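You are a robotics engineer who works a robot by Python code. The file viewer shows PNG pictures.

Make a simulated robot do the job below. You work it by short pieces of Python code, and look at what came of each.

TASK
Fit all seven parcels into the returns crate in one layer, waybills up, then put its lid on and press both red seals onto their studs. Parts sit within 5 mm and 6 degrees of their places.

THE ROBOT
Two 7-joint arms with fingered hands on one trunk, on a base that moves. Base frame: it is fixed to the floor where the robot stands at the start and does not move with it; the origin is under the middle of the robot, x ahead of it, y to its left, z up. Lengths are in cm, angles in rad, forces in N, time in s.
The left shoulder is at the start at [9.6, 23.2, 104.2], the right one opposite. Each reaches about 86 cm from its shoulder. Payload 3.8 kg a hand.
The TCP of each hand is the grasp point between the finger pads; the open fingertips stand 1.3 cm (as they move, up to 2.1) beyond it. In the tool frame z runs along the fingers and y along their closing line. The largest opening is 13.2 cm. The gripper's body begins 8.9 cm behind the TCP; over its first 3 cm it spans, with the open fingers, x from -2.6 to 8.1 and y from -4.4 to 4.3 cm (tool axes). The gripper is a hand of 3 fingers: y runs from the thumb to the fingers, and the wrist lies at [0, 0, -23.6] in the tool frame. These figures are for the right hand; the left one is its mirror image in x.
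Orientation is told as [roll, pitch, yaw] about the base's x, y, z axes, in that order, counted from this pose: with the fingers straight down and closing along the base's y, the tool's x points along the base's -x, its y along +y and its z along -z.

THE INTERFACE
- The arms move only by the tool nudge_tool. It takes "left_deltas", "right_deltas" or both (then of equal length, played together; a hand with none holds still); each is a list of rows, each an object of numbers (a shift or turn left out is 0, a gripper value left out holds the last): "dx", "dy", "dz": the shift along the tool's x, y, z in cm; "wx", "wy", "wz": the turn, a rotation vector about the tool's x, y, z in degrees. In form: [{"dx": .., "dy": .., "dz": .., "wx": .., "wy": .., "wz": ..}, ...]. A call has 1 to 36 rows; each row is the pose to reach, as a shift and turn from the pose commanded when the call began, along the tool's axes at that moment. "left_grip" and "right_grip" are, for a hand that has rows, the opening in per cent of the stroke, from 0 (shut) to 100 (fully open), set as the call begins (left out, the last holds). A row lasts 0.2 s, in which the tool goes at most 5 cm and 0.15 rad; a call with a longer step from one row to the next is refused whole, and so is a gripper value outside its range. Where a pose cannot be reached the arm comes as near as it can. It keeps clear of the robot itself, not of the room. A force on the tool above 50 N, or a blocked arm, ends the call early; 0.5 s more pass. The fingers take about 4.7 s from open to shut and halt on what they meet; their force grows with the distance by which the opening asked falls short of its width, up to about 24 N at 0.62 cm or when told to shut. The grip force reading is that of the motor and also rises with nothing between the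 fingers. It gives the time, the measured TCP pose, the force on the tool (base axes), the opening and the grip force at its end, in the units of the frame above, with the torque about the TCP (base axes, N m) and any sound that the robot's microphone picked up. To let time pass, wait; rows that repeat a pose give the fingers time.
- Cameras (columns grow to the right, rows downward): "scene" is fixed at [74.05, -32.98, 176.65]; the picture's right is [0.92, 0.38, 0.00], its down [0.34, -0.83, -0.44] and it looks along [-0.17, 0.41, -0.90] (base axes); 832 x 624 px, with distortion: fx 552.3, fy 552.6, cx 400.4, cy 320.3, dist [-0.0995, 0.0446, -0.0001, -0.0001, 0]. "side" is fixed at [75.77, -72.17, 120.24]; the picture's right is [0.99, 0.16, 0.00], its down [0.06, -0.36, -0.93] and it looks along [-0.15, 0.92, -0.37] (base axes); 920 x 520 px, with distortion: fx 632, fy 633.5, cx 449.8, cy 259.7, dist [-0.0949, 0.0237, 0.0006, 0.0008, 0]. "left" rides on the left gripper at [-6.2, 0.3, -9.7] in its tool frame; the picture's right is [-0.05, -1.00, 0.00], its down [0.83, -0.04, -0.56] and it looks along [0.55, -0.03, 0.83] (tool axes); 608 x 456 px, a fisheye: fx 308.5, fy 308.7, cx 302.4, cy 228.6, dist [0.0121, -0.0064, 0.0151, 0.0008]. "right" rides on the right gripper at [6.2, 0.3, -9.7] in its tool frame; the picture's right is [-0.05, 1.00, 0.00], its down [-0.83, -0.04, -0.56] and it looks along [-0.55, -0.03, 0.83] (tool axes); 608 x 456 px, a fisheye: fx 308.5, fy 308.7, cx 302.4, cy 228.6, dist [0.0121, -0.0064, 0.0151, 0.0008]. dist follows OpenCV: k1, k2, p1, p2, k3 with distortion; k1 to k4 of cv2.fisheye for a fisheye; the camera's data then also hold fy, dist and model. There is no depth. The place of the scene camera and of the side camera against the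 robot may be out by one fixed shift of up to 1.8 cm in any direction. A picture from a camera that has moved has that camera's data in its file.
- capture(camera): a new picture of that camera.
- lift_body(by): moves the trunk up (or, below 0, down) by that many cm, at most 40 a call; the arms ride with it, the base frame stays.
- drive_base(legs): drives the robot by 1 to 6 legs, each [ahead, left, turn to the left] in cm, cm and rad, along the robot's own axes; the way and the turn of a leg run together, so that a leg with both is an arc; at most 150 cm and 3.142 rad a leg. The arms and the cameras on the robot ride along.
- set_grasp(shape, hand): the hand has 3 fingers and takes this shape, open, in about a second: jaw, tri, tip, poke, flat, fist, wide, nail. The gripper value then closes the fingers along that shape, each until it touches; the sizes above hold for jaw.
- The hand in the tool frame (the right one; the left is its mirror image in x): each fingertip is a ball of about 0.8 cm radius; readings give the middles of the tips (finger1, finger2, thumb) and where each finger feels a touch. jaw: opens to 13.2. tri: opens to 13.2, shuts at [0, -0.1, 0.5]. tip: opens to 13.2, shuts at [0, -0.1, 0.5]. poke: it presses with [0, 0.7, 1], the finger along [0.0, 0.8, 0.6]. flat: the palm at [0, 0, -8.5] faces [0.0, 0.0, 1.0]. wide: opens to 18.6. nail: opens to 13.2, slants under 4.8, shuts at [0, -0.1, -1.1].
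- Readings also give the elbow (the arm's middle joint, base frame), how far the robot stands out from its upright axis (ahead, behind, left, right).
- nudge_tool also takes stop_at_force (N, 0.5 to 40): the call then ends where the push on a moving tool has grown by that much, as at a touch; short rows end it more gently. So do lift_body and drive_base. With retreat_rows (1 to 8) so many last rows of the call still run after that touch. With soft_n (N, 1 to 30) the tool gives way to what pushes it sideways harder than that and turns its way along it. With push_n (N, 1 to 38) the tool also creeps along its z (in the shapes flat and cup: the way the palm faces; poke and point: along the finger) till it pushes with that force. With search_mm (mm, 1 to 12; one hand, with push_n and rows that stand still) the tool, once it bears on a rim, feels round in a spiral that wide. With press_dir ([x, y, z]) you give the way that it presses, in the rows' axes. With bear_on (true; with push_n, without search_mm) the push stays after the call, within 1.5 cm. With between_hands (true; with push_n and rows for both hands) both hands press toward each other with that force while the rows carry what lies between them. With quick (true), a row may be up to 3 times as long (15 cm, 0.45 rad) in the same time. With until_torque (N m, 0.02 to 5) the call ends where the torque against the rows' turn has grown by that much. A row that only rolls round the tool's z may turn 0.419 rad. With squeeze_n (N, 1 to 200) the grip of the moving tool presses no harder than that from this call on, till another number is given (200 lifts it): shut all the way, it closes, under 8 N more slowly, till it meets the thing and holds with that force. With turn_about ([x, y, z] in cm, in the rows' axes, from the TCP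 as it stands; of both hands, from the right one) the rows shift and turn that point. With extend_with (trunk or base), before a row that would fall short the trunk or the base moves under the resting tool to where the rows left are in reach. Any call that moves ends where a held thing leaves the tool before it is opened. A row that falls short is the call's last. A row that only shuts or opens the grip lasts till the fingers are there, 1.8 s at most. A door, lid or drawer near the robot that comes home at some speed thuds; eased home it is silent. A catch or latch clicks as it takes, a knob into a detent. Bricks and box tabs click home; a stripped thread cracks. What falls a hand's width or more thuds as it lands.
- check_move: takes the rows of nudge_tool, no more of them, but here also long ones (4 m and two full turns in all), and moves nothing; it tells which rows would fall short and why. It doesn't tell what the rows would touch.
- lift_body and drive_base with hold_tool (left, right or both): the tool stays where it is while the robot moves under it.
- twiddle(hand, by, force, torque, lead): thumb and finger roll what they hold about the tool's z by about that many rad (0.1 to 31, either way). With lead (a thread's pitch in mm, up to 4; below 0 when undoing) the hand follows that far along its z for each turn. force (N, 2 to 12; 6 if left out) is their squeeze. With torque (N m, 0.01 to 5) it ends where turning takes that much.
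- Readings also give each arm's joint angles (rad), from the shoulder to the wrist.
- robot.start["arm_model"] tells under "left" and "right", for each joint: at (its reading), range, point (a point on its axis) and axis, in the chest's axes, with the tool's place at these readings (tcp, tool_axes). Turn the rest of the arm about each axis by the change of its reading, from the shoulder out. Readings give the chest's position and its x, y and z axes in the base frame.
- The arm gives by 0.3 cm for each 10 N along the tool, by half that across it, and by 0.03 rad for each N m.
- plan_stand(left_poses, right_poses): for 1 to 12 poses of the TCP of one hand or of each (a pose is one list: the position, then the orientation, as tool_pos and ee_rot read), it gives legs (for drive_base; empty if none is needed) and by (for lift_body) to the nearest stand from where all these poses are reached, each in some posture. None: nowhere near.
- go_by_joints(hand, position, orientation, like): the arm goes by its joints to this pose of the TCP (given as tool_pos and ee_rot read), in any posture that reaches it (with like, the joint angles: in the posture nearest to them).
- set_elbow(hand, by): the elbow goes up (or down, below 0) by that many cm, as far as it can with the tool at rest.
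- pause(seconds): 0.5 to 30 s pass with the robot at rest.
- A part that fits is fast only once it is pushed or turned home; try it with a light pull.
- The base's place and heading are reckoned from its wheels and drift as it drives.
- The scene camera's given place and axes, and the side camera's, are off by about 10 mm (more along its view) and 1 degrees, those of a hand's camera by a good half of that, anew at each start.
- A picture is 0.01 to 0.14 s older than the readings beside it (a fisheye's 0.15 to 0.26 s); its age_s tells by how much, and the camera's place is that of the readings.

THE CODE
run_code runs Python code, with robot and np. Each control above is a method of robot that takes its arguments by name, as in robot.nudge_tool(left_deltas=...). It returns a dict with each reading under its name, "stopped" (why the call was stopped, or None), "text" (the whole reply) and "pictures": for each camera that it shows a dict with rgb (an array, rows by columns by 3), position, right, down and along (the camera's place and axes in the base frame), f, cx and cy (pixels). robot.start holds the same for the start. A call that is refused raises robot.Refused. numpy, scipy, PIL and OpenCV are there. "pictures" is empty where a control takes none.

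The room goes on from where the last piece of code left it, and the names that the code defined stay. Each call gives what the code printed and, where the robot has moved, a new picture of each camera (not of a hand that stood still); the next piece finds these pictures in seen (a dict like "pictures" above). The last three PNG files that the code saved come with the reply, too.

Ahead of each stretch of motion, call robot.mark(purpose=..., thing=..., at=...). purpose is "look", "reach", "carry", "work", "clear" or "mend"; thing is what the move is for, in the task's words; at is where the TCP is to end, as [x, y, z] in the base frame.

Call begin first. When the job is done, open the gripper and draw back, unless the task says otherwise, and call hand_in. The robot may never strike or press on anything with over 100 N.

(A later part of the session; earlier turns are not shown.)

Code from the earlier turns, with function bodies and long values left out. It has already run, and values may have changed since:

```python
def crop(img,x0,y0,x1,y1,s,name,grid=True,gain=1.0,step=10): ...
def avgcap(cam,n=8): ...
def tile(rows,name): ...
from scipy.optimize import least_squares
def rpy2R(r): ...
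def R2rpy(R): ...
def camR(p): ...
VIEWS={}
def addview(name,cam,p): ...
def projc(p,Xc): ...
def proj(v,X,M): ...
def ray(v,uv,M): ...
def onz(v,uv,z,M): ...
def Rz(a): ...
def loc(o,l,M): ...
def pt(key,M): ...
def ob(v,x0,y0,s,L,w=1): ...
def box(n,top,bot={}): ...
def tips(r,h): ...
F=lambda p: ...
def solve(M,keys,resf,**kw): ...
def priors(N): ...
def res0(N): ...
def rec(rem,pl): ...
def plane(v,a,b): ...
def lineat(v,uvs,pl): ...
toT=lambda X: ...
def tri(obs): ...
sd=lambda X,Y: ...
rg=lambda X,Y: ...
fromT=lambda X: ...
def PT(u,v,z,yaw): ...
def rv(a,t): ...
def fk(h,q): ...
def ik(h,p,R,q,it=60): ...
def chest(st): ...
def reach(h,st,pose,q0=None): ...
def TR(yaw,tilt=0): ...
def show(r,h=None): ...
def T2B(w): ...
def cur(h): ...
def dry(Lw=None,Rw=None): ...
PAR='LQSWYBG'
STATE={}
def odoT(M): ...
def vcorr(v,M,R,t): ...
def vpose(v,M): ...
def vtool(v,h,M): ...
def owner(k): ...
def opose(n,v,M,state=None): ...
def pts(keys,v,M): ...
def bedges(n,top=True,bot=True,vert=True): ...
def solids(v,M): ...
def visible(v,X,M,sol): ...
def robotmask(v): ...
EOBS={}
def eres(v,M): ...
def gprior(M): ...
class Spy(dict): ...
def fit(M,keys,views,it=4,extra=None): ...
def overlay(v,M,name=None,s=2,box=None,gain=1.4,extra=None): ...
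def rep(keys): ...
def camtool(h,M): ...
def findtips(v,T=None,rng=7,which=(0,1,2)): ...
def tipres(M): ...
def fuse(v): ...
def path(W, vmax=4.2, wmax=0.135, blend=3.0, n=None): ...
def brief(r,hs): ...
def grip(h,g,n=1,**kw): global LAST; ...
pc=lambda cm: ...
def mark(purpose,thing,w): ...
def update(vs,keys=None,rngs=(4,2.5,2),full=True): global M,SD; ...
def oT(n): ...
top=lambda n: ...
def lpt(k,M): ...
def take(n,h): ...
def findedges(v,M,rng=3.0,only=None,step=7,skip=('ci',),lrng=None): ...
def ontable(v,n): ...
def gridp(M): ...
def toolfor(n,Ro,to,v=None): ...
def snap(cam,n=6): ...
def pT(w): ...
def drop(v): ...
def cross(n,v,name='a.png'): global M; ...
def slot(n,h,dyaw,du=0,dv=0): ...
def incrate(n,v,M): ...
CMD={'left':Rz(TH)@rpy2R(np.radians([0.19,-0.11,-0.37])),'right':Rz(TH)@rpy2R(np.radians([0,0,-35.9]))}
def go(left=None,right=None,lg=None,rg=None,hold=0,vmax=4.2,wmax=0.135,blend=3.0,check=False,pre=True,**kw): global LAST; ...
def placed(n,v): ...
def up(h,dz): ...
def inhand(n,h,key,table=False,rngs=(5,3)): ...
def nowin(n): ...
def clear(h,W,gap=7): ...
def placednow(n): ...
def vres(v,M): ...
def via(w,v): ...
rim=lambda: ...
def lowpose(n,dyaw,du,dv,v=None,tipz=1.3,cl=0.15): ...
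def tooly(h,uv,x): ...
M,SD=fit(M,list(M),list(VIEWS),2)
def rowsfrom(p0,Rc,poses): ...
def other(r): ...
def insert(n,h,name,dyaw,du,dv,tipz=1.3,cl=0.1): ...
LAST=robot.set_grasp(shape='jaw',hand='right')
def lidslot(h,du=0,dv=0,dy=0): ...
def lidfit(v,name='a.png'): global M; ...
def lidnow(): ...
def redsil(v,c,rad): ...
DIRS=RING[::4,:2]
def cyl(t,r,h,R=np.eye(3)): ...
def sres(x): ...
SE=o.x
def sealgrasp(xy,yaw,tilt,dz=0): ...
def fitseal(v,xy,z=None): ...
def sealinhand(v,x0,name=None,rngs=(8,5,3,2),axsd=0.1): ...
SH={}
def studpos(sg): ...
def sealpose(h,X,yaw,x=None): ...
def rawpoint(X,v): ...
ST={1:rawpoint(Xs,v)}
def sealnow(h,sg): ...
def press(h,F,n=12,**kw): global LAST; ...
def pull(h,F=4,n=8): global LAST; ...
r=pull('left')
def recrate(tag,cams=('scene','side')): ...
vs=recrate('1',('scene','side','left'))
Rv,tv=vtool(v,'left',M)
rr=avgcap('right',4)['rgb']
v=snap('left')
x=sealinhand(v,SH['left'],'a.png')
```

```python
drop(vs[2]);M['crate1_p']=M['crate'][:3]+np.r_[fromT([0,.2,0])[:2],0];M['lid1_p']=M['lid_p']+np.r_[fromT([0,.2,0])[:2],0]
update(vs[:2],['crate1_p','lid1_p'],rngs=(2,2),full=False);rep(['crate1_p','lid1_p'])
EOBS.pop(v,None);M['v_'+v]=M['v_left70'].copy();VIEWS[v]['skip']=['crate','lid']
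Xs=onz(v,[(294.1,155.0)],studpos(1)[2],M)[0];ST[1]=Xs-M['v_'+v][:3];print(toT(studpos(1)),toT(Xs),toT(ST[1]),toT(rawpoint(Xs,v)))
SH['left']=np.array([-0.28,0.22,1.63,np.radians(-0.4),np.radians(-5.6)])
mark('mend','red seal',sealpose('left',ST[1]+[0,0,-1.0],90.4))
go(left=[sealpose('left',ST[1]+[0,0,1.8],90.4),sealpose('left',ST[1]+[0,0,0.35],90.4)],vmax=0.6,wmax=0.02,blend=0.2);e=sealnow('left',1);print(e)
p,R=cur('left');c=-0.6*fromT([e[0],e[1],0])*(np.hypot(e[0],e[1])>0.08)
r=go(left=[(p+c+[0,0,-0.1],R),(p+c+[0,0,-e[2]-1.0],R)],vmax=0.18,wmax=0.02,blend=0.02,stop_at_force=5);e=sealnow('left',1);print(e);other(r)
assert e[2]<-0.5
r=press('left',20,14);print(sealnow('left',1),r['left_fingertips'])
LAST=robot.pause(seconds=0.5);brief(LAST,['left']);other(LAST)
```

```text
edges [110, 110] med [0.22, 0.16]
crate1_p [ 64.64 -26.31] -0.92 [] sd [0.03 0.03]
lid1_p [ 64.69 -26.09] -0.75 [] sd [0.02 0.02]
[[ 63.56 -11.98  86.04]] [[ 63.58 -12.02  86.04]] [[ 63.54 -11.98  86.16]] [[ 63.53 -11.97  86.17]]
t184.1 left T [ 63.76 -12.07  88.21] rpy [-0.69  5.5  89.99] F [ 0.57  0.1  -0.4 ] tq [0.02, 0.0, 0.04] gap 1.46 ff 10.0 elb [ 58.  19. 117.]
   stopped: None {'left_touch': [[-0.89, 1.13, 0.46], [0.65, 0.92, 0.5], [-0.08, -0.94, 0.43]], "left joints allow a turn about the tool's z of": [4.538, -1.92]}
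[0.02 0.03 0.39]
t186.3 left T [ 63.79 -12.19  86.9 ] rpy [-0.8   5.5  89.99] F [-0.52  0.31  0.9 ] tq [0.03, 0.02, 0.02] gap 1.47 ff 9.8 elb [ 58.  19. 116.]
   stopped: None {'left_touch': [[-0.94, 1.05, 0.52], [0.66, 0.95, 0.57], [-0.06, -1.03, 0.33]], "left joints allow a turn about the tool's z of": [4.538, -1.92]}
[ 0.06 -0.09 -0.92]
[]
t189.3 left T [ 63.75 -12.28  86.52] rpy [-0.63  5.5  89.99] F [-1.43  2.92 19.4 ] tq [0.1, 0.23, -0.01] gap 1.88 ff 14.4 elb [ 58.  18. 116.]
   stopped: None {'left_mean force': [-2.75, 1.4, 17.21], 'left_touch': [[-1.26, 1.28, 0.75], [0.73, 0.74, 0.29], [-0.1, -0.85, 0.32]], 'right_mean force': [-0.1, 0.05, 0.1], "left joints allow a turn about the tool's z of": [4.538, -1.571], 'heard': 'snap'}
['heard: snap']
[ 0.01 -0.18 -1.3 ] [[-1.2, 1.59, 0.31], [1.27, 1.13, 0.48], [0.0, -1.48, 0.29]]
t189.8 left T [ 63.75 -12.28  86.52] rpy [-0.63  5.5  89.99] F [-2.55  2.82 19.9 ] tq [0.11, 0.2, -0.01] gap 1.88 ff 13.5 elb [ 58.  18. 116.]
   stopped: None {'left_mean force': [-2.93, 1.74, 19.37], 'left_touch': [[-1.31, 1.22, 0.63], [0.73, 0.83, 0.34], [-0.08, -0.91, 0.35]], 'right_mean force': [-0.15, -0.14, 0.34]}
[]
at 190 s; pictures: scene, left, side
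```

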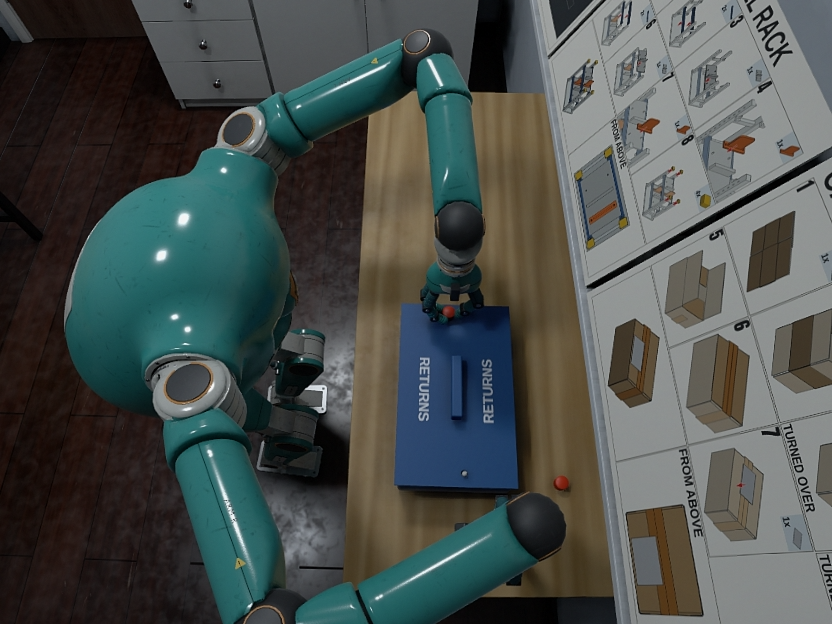

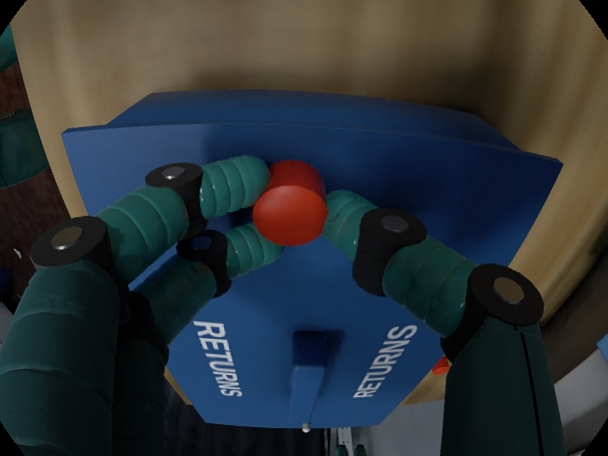

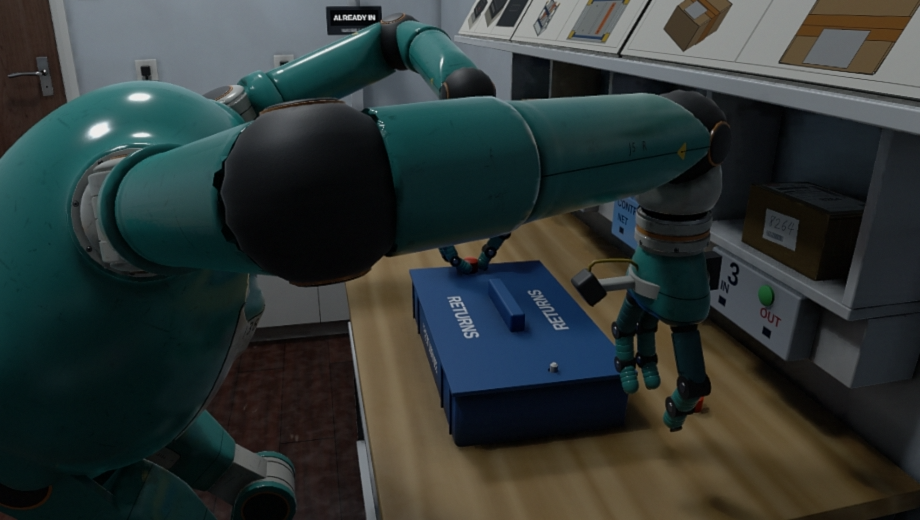

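```python
def rise(h,dz,n,hold=2):
    global LAST
    d=CMD[h].T@[0,0,dz];rows=[dict(dx=float(d[0]*k),dy=float(d[1]*k),dz=float(d[2]*k)) for k in list(np.arange(1,n+1)/n)+[1]*hold]
    LAST=robot.nudge_tool(**{h+'_deltas':rows});F=LAST.get(h+'_mean force',LAST[h+'_ft_force']);print(round(dz,2),toT(LAST[h+'_tool_pos'])[0],toT(F)[0],LAST[h+'_ft_force'][2],LAST.get('heard'),LAST['stopped']);return min(F[2],LAST[h+'_ft_force'][2]+0.5)
def lightpull(h,F0):
    mark('work','red seal',up(h,0.3))
    F=rise(h,0.032*F0,4)
    for i in range(5):
        if F<-2 or LAST.get('heard'):break
        F=rise(h,float(np.clip(0.04*(F+2.8),0.06,0.3)),3)
    return F
lightpull('left',19.5)
```

```text
0.62 [ 63.74 -12.34  86.48] [-1.07 -0.59  8.52] 8.4 None None
0.3 [ 63.72 -12.34  86.51] [ 0.31 -0.21  3.53] 4.7 None None
0.25 [ 63.75 -12.15  86.8 ] [-0.5  -1.81  1.64] 0.8 None None
0.16 [ 63.75 -12.16  86.85] [-0.06 -0.67 -1.05] -0.3 None None
0.07 [ 63.76 -12.33  86.66] [-0.14 -0.22 -2.65] -2.5 None None
at 196 s; pictures: scene, left, side
```

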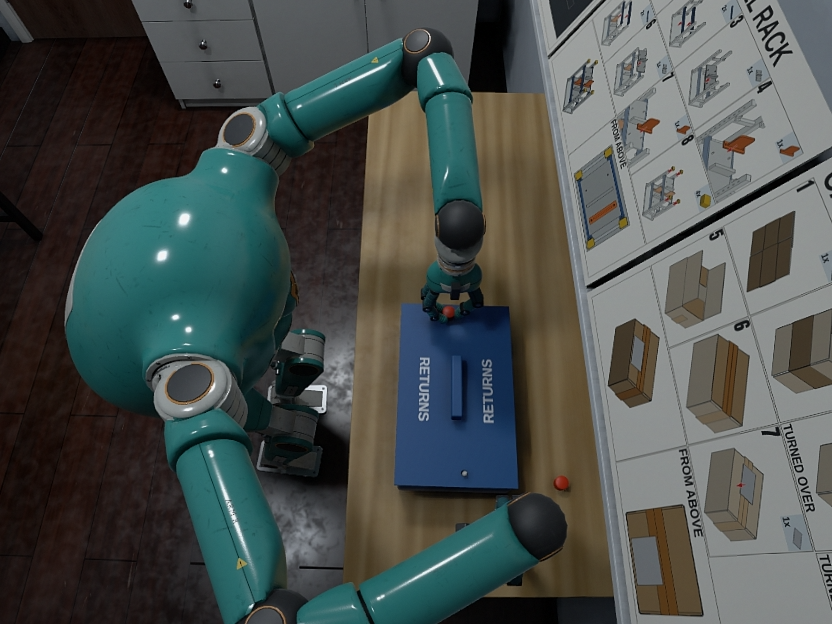

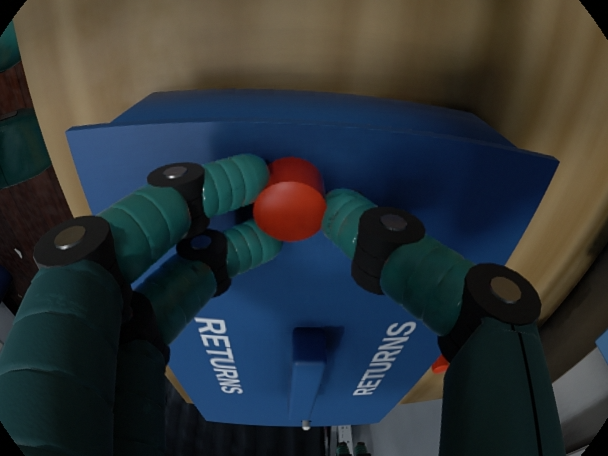

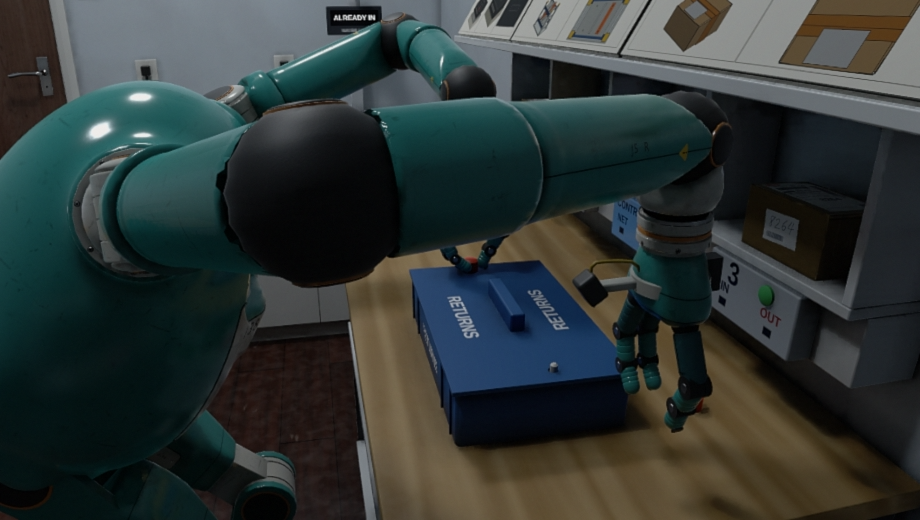

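```python
F=rise('left',0.09,3)
assert F<-3 and not LAST.get('heard')
mark('clear','red seal',(58,24,92,90))
r=grip('left',pc(4.4),1);other(r)
go(left=[up('left',4.5)],vmax=2.5);other(LAST)
v=snap('left');crop(VIEWS[v]['p']['rgb'],220,80,370,200,5,'a.png',grid=False,gain=1.5);
```

```text
0.09 [ 63.76 -12.33  86.69] [-0.61  0.04 -4.82] -5.9 None None
t198.9 left T [ 63.76 -12.34  86.65] rpy [-0.74  5.56 89.93] F [ 0.55  0.32 -1.  ] tq [-0.04, 0.02, 0.0] gap 4.39 ff 0.1 elb [ 58.  19. 116.]
   stopped: None {'left_mean force': [-0.06, -0.42, -0.36], 'right_mean force': [0.09, 0.09, 0.18], "left joints allow a turn about the tool's z of": [4.538, -1.92]}
   tips [[-1.25, 2.97, 0.48], [1.2, 2.99, 0.46], [0.03, -2.94, 0.39]]
[]
t200.0 left T [ 63.8  -12.16  91.39] rpy [-0.69  5.61 90.16] F [-0.15  0.17 -0.6 ] tq [-0.02, 0.05, 0.02] gap 4.43 ff 0.0 elb [ 57.  19. 118.]
   stopped: None {"left joints allow a turn about the tool's z of": [4.538, -1.745]}
[]
at 200 s; pictures: scene, left, side, a.png
```

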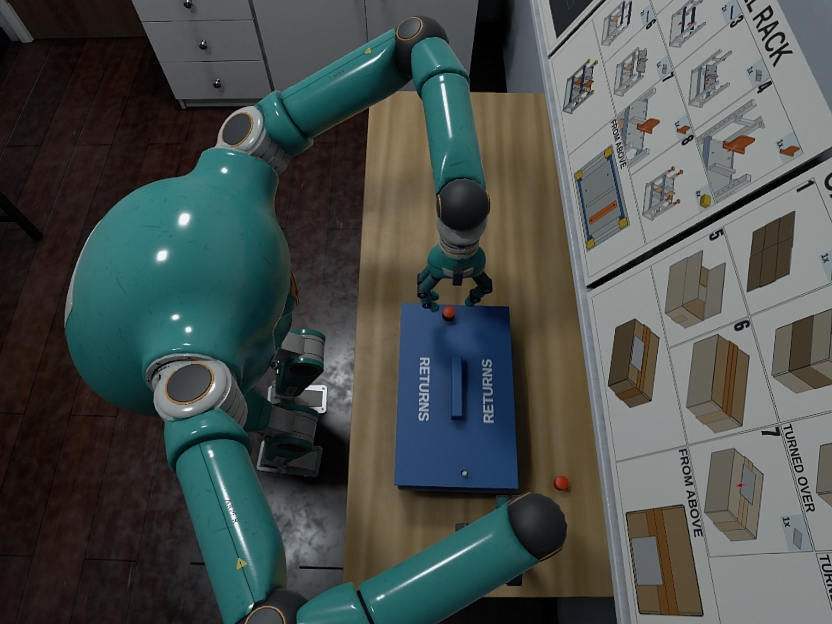

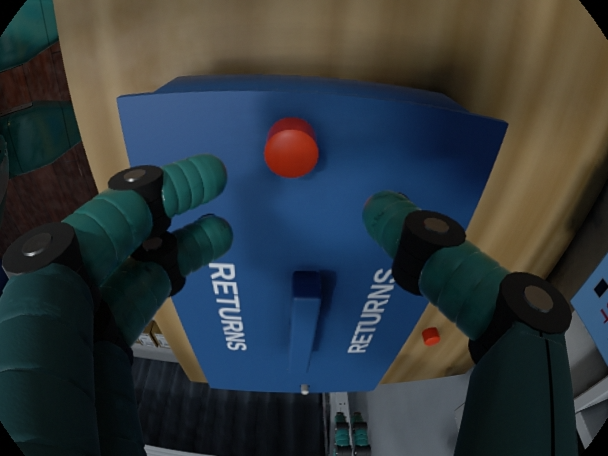

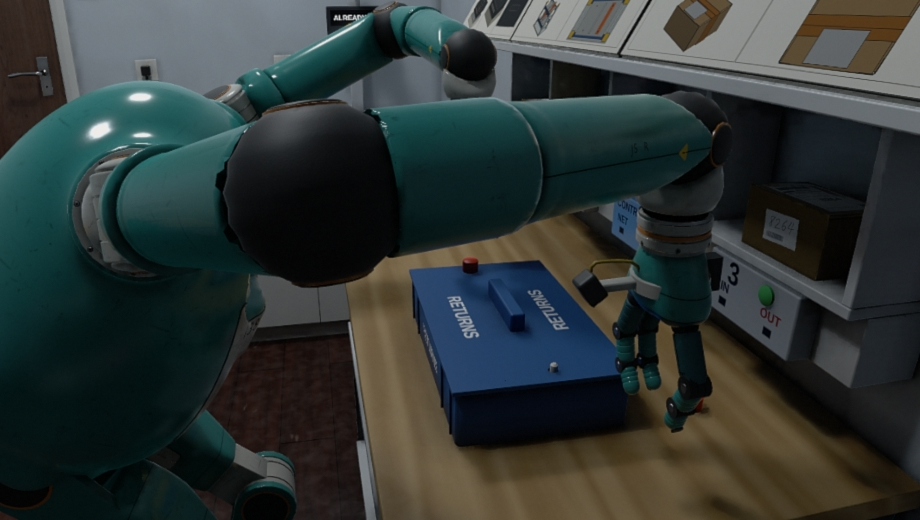

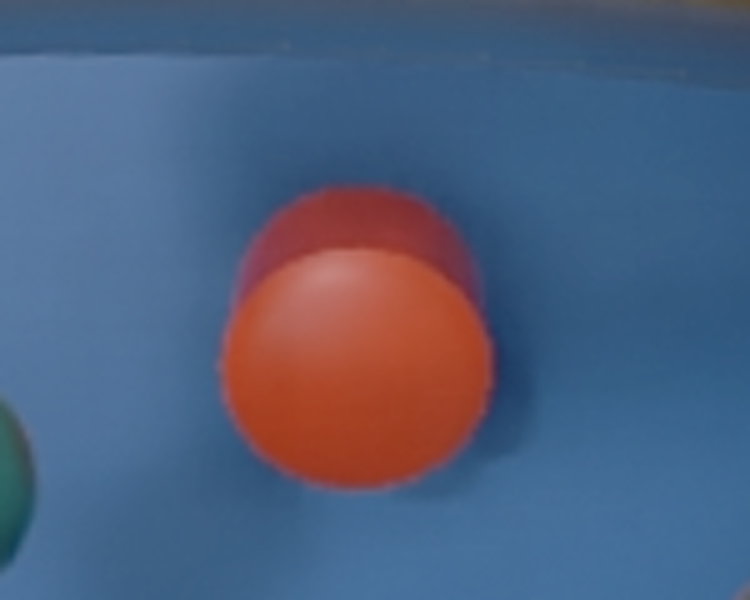

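```python
hv=sealgrasp(SE[2:4]+fromT([-0.4,0,0])[:2],0,8,3.0);print(pT(hv))
W=[(79.5,-46,85.3,0,14),hv];assert clear('right',W,4.2)>1.0
mark('reach','red seal',hv)
go(right=W,left=[(55,22,94,75)],lg=100,blend=2,hold=2)
v=snap('right');s2=fitseal(v,SE[2:4])
gp=sealgrasp((s2*0.6+SE[2:4]*0.4),0,4,0.05);print(pT(gp));W=[sealgrasp((s2*0.6+SE[2:4]*0.4),0,4.5,1.8),gp];assert clear('right',W,4.2)>0
mark('reach','red seal',gp)
r=go(right=W,vmax=0.5,wmax=0.03,blend=0.3,stop_at_force=2.5)
v=snap('right');x=sealinhand(v,[0.1,0.23,1.55,0,np.radians(4)],'a.png');print(LAST['right_fingertips'])
```

```text
[ 82.71 -41.07  82.66   0.    -8.    -0.  ]
clearance shelf/back [2.95 1.73] end [4.14 1.73] q [ 2.11  1.2  -1.56  1.37  1.71 -1.34 -0.97]
t202.7 left T [54.88 21.97 93.98] rpy [-0.29  0.23 75.03] F [-0.5  -0.45 -0.1 ] tq [0.01, 0.01, 0.0] gap 13.04 ff 0.1 elb [ 33.  42. 112.]
t202.7 right T [ 82.75 -40.97  82.68] rpy [ 0.74 -8.31 -0.14] F [-0.48 -0.13 -0.5 ] tq [-0.06, 0.01, 0.01] gap 4.21 ff 0.1 elb [ 53. -55. 109.]
   stopped: None {'left_mean force': [0.4, 0.09, -0.05], 'right_mean force': [-0.14, -0.11, 0.14], "left joints allow a turn about the tool's z of": [3.491, -2.269], "right joints allow a turn about the tool's z of": [4.014, -1.92]}
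seal [[ 83.11 -40.84   0.  ]] [1.15 1.62] 0.17861334212229296
[ 83.1  -41.07  79.63  -0.    -4.     0.  ]
clearance shelf/back [4.33 0.55] end [6.37 0.55] q [ 2.06  1.13 -1.57  1.25  1.74 -1.35 -1.03]
t204.8 right T [ 83.1  -41.16  79.51] rpy [-0.23 -3.61 -0.08] F [ 0.13 -0.48  0.4 ] tq [-0.02, 0.03, -0.03] gap 4.21 ff 0.1 elb [ 55. -54. 107.]
   stopped: None {'right_touch': [[1.62, 2.91, 1.46], None, None], "right joints allow a turn about the tool's z of": [4.014, -1.92]}
seal in hand [-0.08  0.35  1.73] [0.01 4.13] 104 0.03
[[1.23, 2.95, 0.61], [-1.19, 2.95, 0.54], [0.01, -3.14, 0.32]]
at 205 s; pictures: scene, right, left, side, a.png
```

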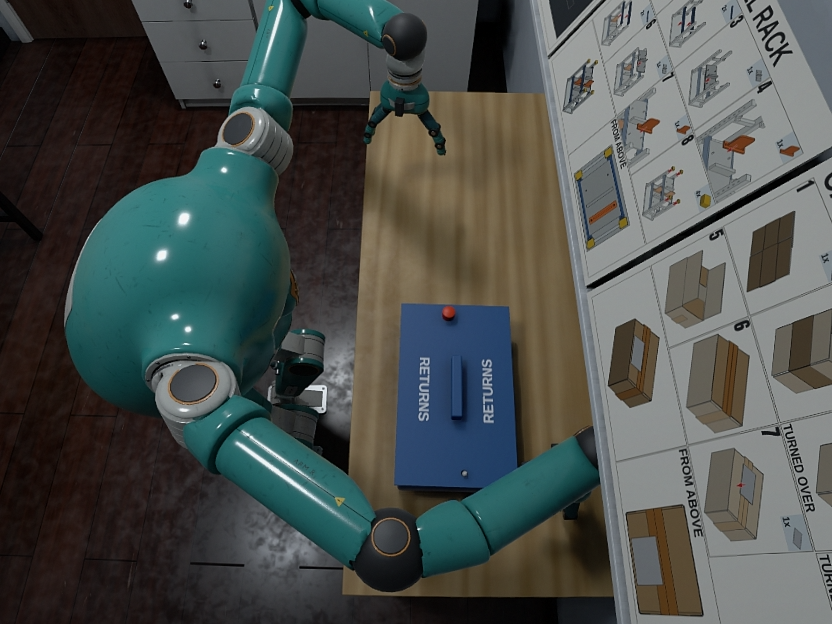

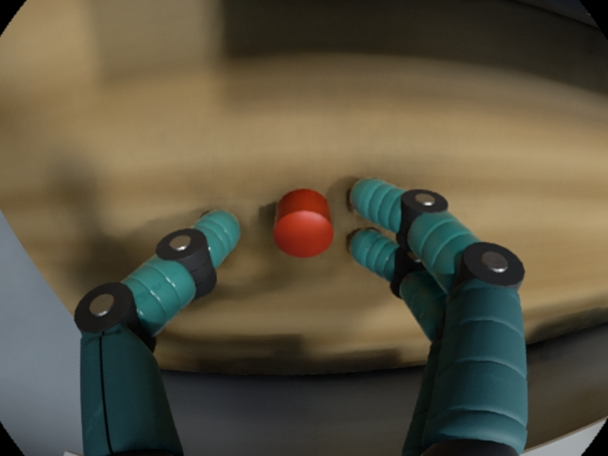

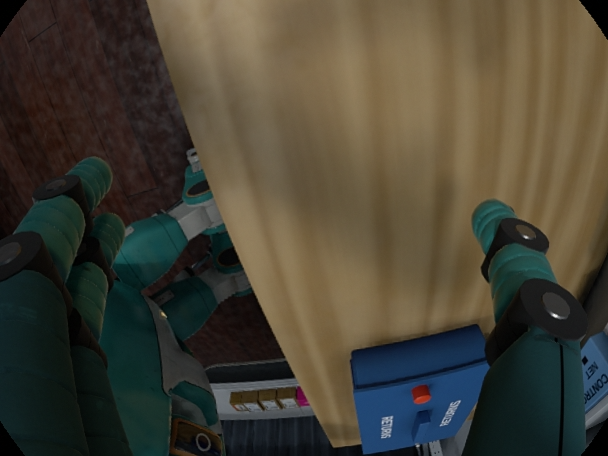

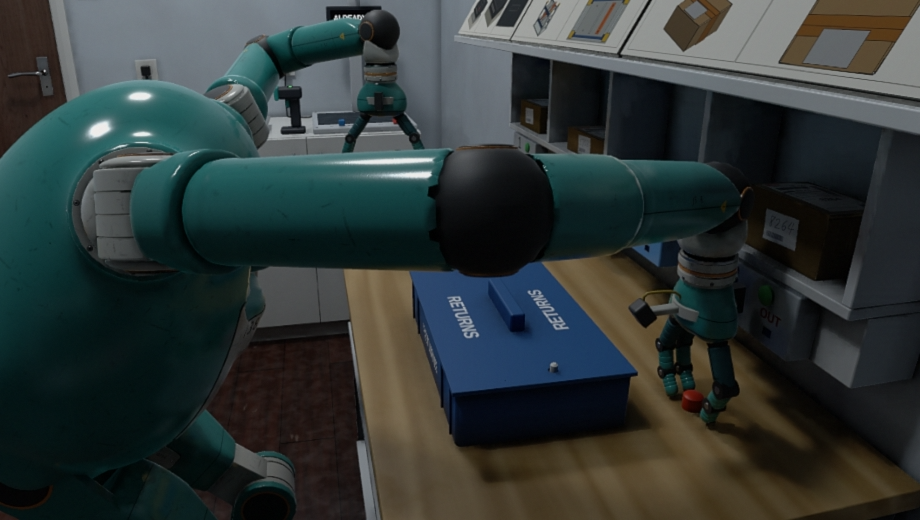

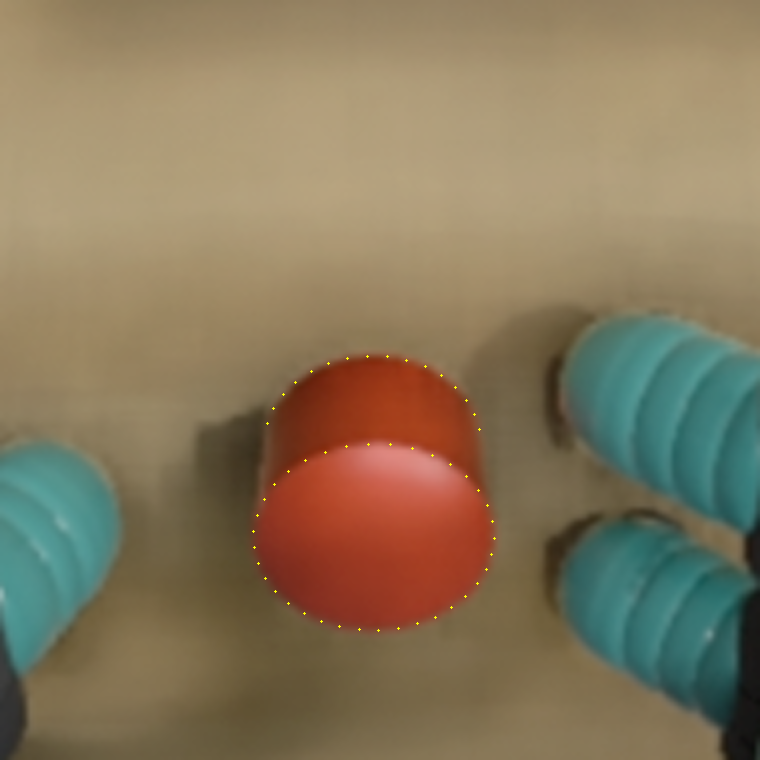

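```python
r=go(right=[up('right',0.15)],rg=0,squeeze_n=14,hold=6);print(r['right_fingertips'])
assert all(t is not None for t in r['right_touch'])
v=snap('right');SH['right']=sealinhand(v,[0.0,0.25,1.75,0,np.radians(4)])
hv=sealpose('right',studpos(-1)+[0,0,2.7],0);q=pT(hv);print(q)
W=[(82.3,-41,82.5,0,11),(79.5,-41,88.5,0,19),(72,-41,90.8,0,9),hv];assert clear('right',W,2)>0.2
mark('carry','red seal',hv)
go(right=W,blend=1.5,hold=2,vmax=2.6,wmax=0.08);print(LAST['right_fingertips'])
v=snap('right');SH['right']=sealinhand(v,SH['right'],'a.png');print(proj(v,studpos(-1),M))
```

```text
t207.9 right T [ 82.87 -41.09  79.64] rpy [-0.23 -3.61 -0.08] F [-0.39 -0.17 -1.2 ] tq [0.02, 0.01, 0.0] gap 1.38 ff 14.2 elb [ 54. -54. 107.]
   stopped: None {'left_mean force': [0.28, -0.12, 0.29], 'right_mean force': [0.08, -0.02, -0.16], 'right_touch': [[0.66, 1.01, 0.44], [-0.8, 1.2, 0.49], [-0.13, -0.78, 0.37]], "right joints allow a turn about the tool's z of": [4.014, -1.92]}
[[1.23, 1.31, 0.47], [-1.25, 1.73, 0.52], [-0.04, -1.38, 0.34]]
seal in hand [-0.1   0.31  1.54] [0.97 7.62] 91 0.23
[ 65.42 -40.98  90.25   0.97  -7.62  -0.06]
clearance shelf/back [2.45 0.97] end [11.64 18.94] q [ 2.25  1.64 -1.48  2.09  1.79 -1.47 -0.65]
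t210.8 right T [ 65.5  -41.16  90.24] rpy [ 1.72 -7.51 -0.48] F [-0.38 -1.25  0.5 ] tq [-0.03, -0.01, -0.01] gap 1.39 ff 13.9 elb [ 41. -63. 113.]
   stopped: None {'left_mean force': [0.24, -0.27, 0.02], 'right_mean force': [-0.18, -0.04, 0.23], 'right_touch': [[0.77, 1.03, 0.49], [-0.77, 1.2, 0.39], [-0.1, -0.8, 0.41]], "right joints allow a turn about the tool's z of": [3.665, -2.269]}
[[1.23, 1.31, 0.47], [-1.25, 1.73, 0.52], [-0.08, -1.52, 0.34]]
seal in hand [-0.23  0.33  1.6 ] [-0.34  5.23] 72 0.18
[[302.15 177.77]]
at 211 s; pictures: scene, right, side, a.png
```

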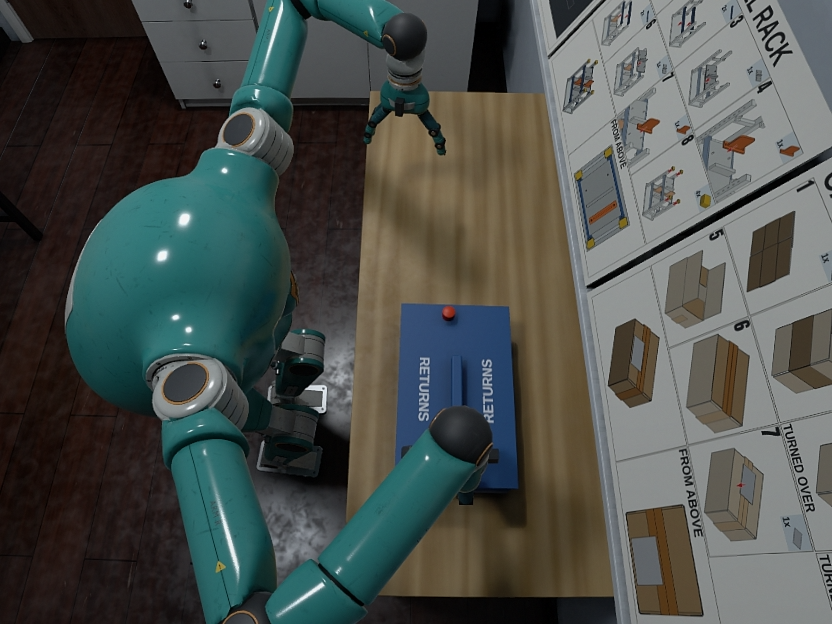

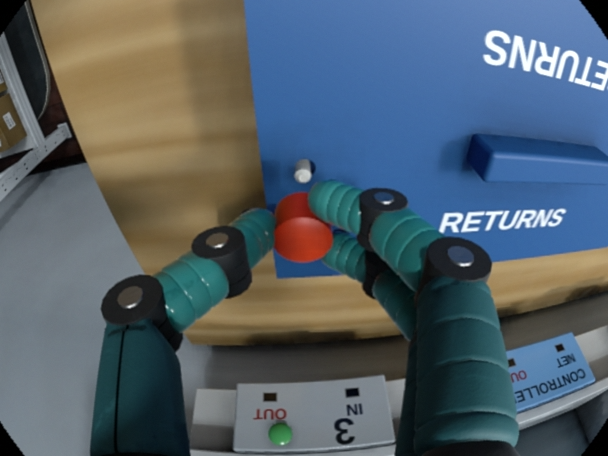

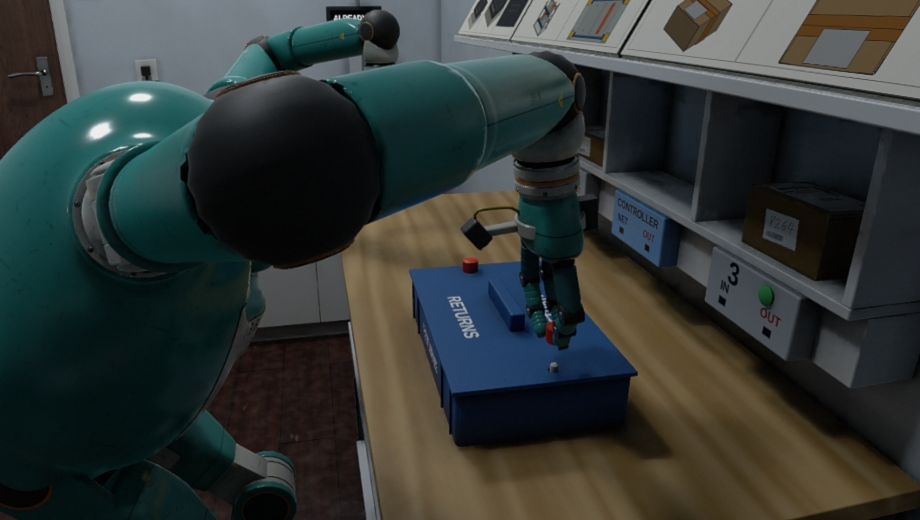

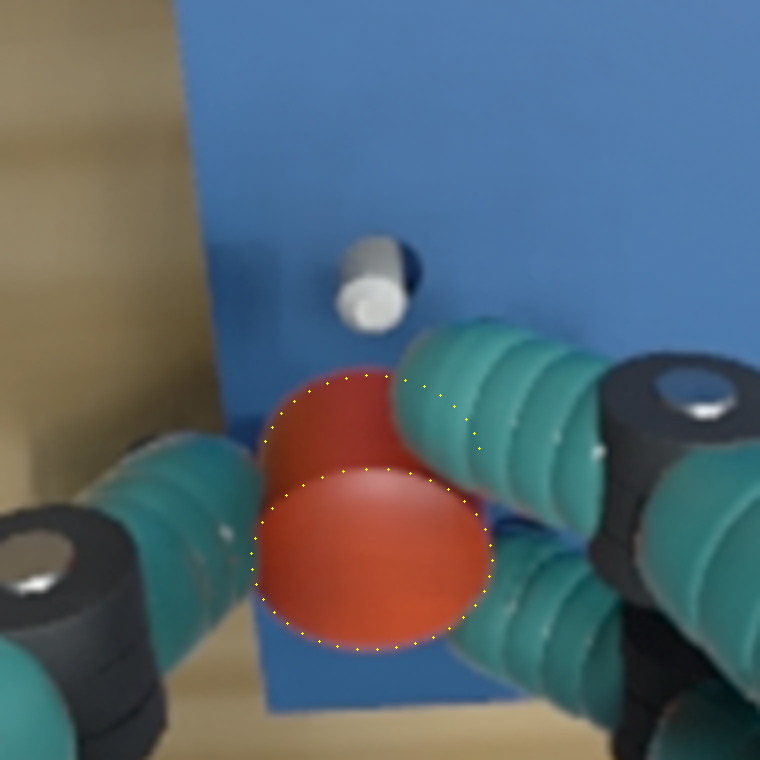

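```python
SH['right']=np.array([-0.11,0.32,1.53,np.radians(0.3),np.radians(5.3)])
Xs=onz(v,[(302.25,178.25)],studpos(-1)[2]+0.05,M)[0];ST[-1]=rawpoint(Xs,v);print(toT(studpos(-1)),toT(Xs),toT(ST[-1]))
mark('carry','red seal',sealpose('right',ST[-1]+[0,0,-1.0],-0.3))
go(right=[sealpose('right',ST[-1]+[0,0,1.8],-0.3),sealpose('right',ST[-1]+[0,0,0.35],-0.3)],vmax=0.6,wmax=0.02,blend=0.2);e=sealnow('right',-1);print(e)
p,R=cur('right');c=-0.5*fromT([e[0],e[1],0])*(np.hypot(e[0],e[1])>0.1)
r=go(right=[(p+c+[0,0,-0.1],R),(p+c+[0,0,-e[2]-1.0],R)],vmax=0.18,wmax=0.02,blend=0.02,stop_at_force=5);e=sealnow('right',-1);print(e);other(r)
assert e[2]<-0.55
mark('work','red seal',up('right',-0.2))
r=press('right',20,14);print(sealnow('right',-1),r['right_fingertips'])
```

```text
[[ 65.72 -40.64  86.04]] [[ 65.71 -40.64  86.09]] [[ 65.7  -40.67  86.04]]
t212.6 right T [ 65.62 -40.94  87.93] rpy [ 0.11 -5.44 -0.37] F [ 0.79  1.19 -0.1 ] tq [-0.01, 0.0, 0.0] gap 1.39 ff 13.9 elb [ 43. -63. 112.]
   stopped: None {'right_touch': [[0.68, 1.02, 0.3], [-0.82, 1.18, 0.43], [-0.16, -0.84, 0.35]], "right joints allow a turn about the tool's z of": [3.665, -2.269]}
[0.18 0.05 0.37]
t214.8 right T [ 65.31 -40.89  86.74] rpy [ 0.11 -5.5  -0.37] F [ 0.73 -1.15  2.3 ] tq [0.01, -0.01, 0.0] gap 1.39 ff 14.0 elb [ 43. -63. 112.]
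   stopped: None {'right_touch': [[0.72, 0.9, 0.32], [-0.8, 1.19, 0.37], [-0.1, -0.76, 0.38]], "right joints allow a turn about the tool's z of": [3.665, -2.269]}
[-0.13  0.1  -0.82]
[]
t217.8 right T [ 65.56 -40.8   86.61] rpy [ 0.11 -5.79 -0.48] F [-0.33 -3.31 18.7 ] tq [-0.08, 0.18, -0.06] gap 1.59 ff 14.3 elb [ 43. -63. 112.]
   stopped: None {'left_mean force': [-0.02, 0.04, 0.1], 'right_mean force': [0.54, -2.59, 17.97], 'right_touch': [[1.26, 1.04, 0.89], [-0.88, 1.17, 0.44], [0.09, -1.14, 0.58]], "right joints allow a turn about the tool's z of": [3.665, -2.269], 'heard': 'snap'}
['heard: snap']
[ 0.13  0.18 -0.94] [[1.16, 1.3, 0.44], [-1.25, 1.73, 0.52], [-0.08, -1.52, 0.34]]
at 218 s; pictures: scene, right, side
```

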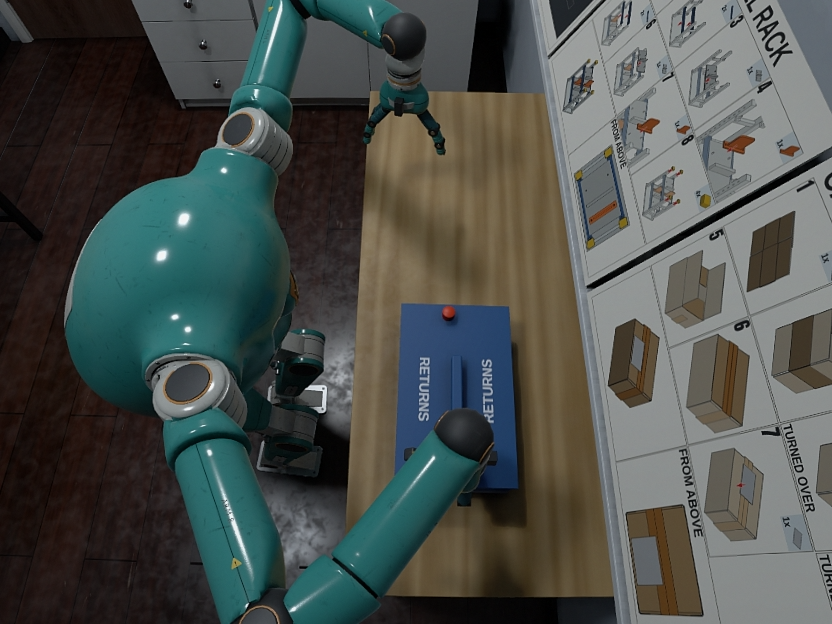

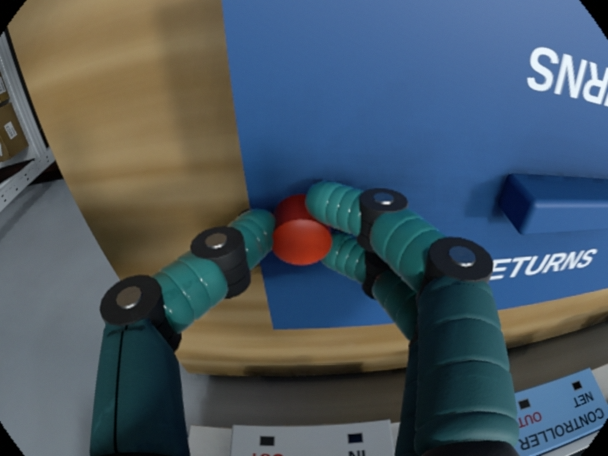

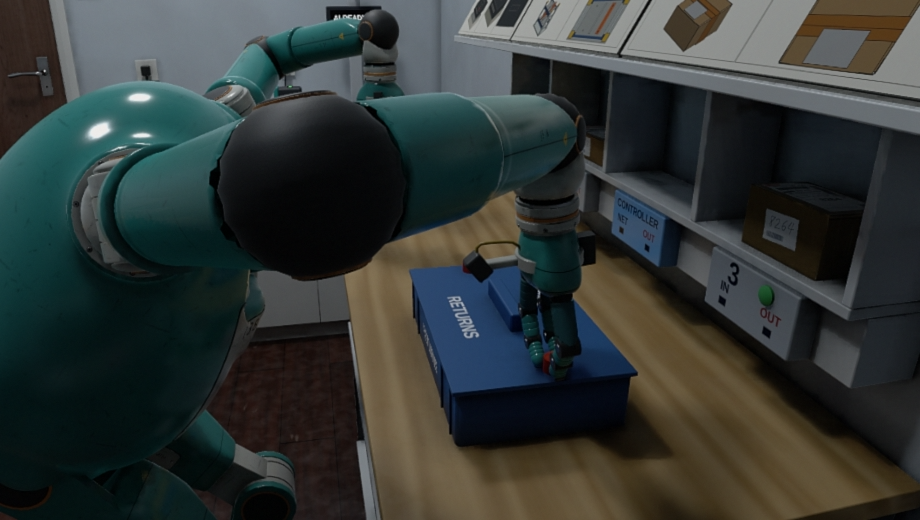

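```python
mark('work','red seal',up('right',0.2))
F=rise('right',0.85,5)
for i in range(4):
    if F<-3.3 or LAST.get('heard'):break
    F=rise('right',float(np.clip(0.042*(F+4.3),0.06,0.35)),3)
print(F,LAST['right_touch'])
```

```text
0.85 [ 65.48 -40.92  86.54] [ 0.98 -1.98  5.33] 4.8 None None
0.35 [ 65.48 -40.99  86.56] [ 0.6  -0.08 -1.5 ] -2.5 None None
0.1 [ 65.46 -40.99  86.6 ] [ 1.47  0.83 -5.05] -6.1 None None
-5.6 [[0.73, 0.98, 0.38], [-0.83, 1.2, 0.49], [-0.06, -0.8, 0.37]]
at 222 s; pictures: scene, side
```

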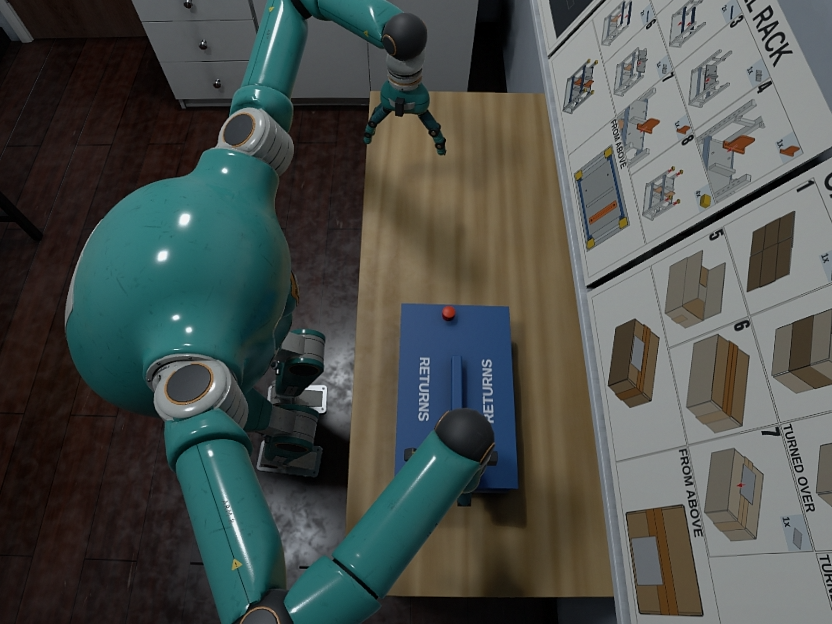

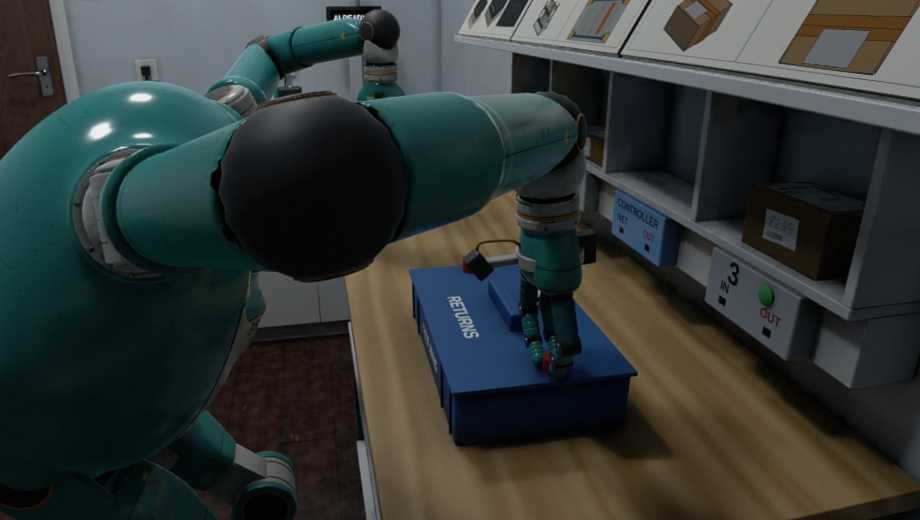

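```python
endp=(52,-62,93,-15)
mark('clear','red seal',endp)
r=grip('right',pc(4.4),1);other(r)
r=go(right=[up('right',5.5),endp],rg=100,vmax=3,blend=1.5,hold=3);other(r)
vs=recrate('2');print(incrate('lid',vs[0],M))
zl=M['zt'][0]+M['crate'][5]+M['lid'][5]
for sg in(1,-1):
    X0=np.r_[studpos(sg)[:2],zl];sl={}
    for x in vs:
        uv=proj(x,cyl(X0,SE[4],SE[5]),M);sl[x]=(redsil(x,uv.mean(0),np.ptp(uv,axis=0).max()*.5+6)@DIRS.T).max(0)
    o=least_squares(lambda X:np.concatenate([(proj(x,cyl(X,SE[4],SE[5]),M)@DIRS.T).max(0)-sl[x] for x in vs]),X0)
    print('seal',sg,'off stud / above lid',toT(o.x-X0)[0])
tile([[crop(VIEWS[vs[0]]['p']['rgb'],385,295,535,500,4,None,grid=False,gain=1.5),crop(VIEWS[vs[1]]['p']['rgb'],400,240,650,455,3.8,None,grid=False,gain=1.5)]],'a.png')
```

```text
t223.9 right T [ 65.47 -40.99  86.58] rpy [ 0.23 -5.5  -0.31] F [-0.04  0.45  0.  ] tq [0.02, 0.01, 0.01] gap 4.46 ff 0.1 elb [ 43. -63. 112.]
   stopped: None {'left_mean force': [0.01, -0.03, -0.19], 'right_mean force': [-0.06, 0.15, 0.18], 'right_touch': [[1.7, 3.18, 1.45], None, None], "right joints allow a turn about the tool's z of": [3.665, -2.269]}
   tips [[1.22, 3.24, 0.47], [-1.22, 2.97, 0.52], [-0.02, -3.03, 0.35]]
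[]
t227.3 right T [ 51.82 -61.92  93.21] rpy [  0.52   0.   -14.87] F [-0.04 -0.09 -0.9 ] tq [-0.04, 0.01, 0.01] gap 13.15 ff 0.1 elb [ 23. -67. 111.]
   stopped: None {'left_mean force': [-0.35, -0.01, -0.09], 'right_mean force': [0.5, -0.14, 0.09], "right joints allow a turn about the tool's z of": [4.014, -1.92]}
[]
edges [113, 74] med [0.22, 0.16]
crate [ 64.62 -26.44] -0.57 [18.42 31.46  6.53  0.32  0.41] sd [0.02 0.02]
lid_p [ 64.65 -26.37] -0.57 [] sd [0.02 0.02]
crate2_p [ 64.63 -26.33] -0.88 [] sd [0.03 0.04]
lid2_p [ 64.69 -26.1 ] -0.8 [] sd [0.02 0.02]
(array([0.05, 0.23, 6.53]), array([ 0.08,  0.  , -0.  ]))
Traceback (most recent call last):
  File "code69", line 10, in <module>
    uv=proj(x,cyl(X0,SE[4],SE[5]),M);sl[x]=(redsil(x,uv.mean(0),np.ptp(uv,axis=0).max()*.5+6)@DIRS.T).max(0)
                                            ~~~~~~~~~~~~~~~~~~~~~~~~~~~~~~~~~~~~~~~~~~~~~~~~~^~~~~~~
ValueError: matmul: Input operand 0 does not have enough dimensions (has 0, gufunc core with signature (n?,k),(k,m?)->(n?,m?) requires 1)
at 227 s; pictures: scene, right, side
```

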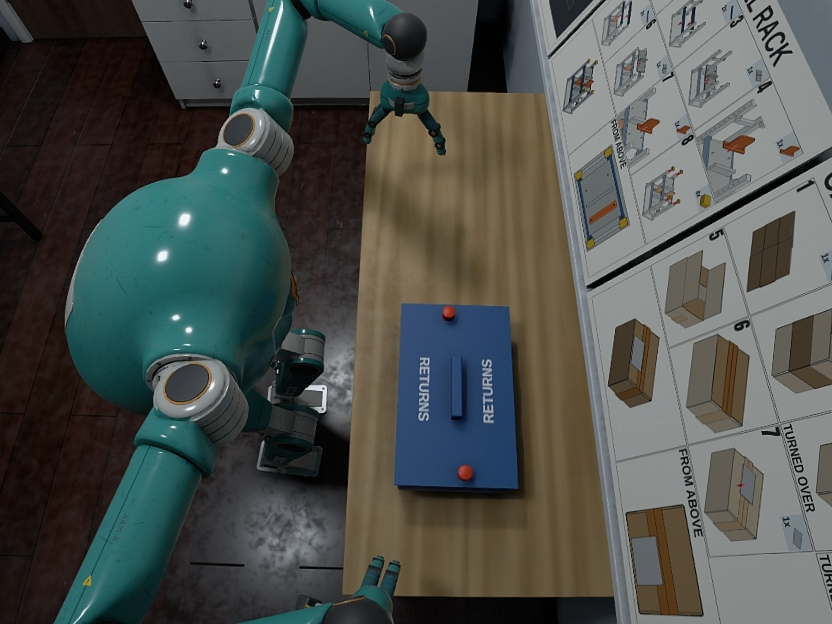

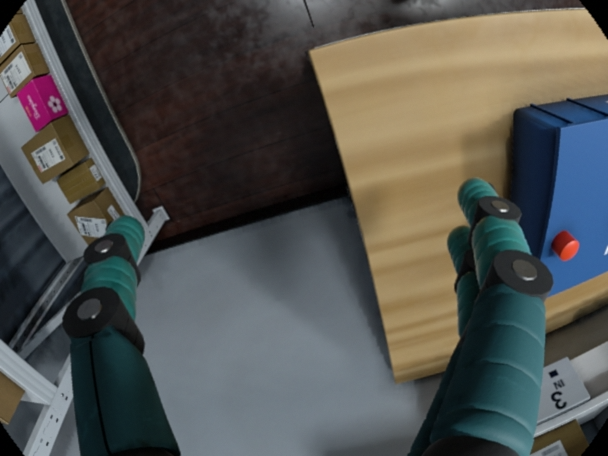

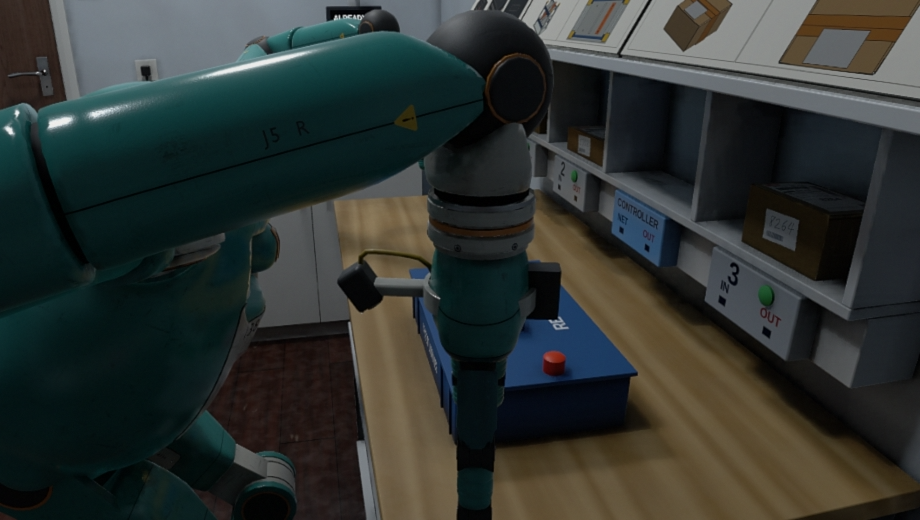

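```python
vl=snap('left');vr=snap('right')
for sg,vv in((1,[vs[0],vl]),(-1,[vs[0],vs[1],vr])):
    X0=np.r_[studpos(sg)[:2],zl];sl={}
    for x in vv:
        uv=proj(x,cyl(X0,SE[4],SE[5]),M);sl[x]=(redsil(x,uv.mean(0),np.ptp(uv,axis=0).max()*.5+6)@DIRS.T).max(0)
    o=least_squares(lambda X:np.concatenate([(proj(x,cyl(X,SE[4],SE[5]),M)@DIRS.T).max(0)-sl[x] for x in vv]),X0)
    print('seal',sg,'off stud / above lid',toT(o.x-X0)[0])
tile([[crop(VIEWS[vs[0]]['p']['rgb'],385,295,535,500,3,None,grid=False,gain=1.5),crop(VIEWS[vs[1]]['p']['rgb'],500,320,650,450,4.5,None,grid=False,gain=1.5)]],'a.png')
```

```text
seal 1 off stud / above lid [-0.04  0.1   0.26]
seal -1 off stud / above lid [0.04 0.17 0.14]
at 227 s; pictures: a.png
```

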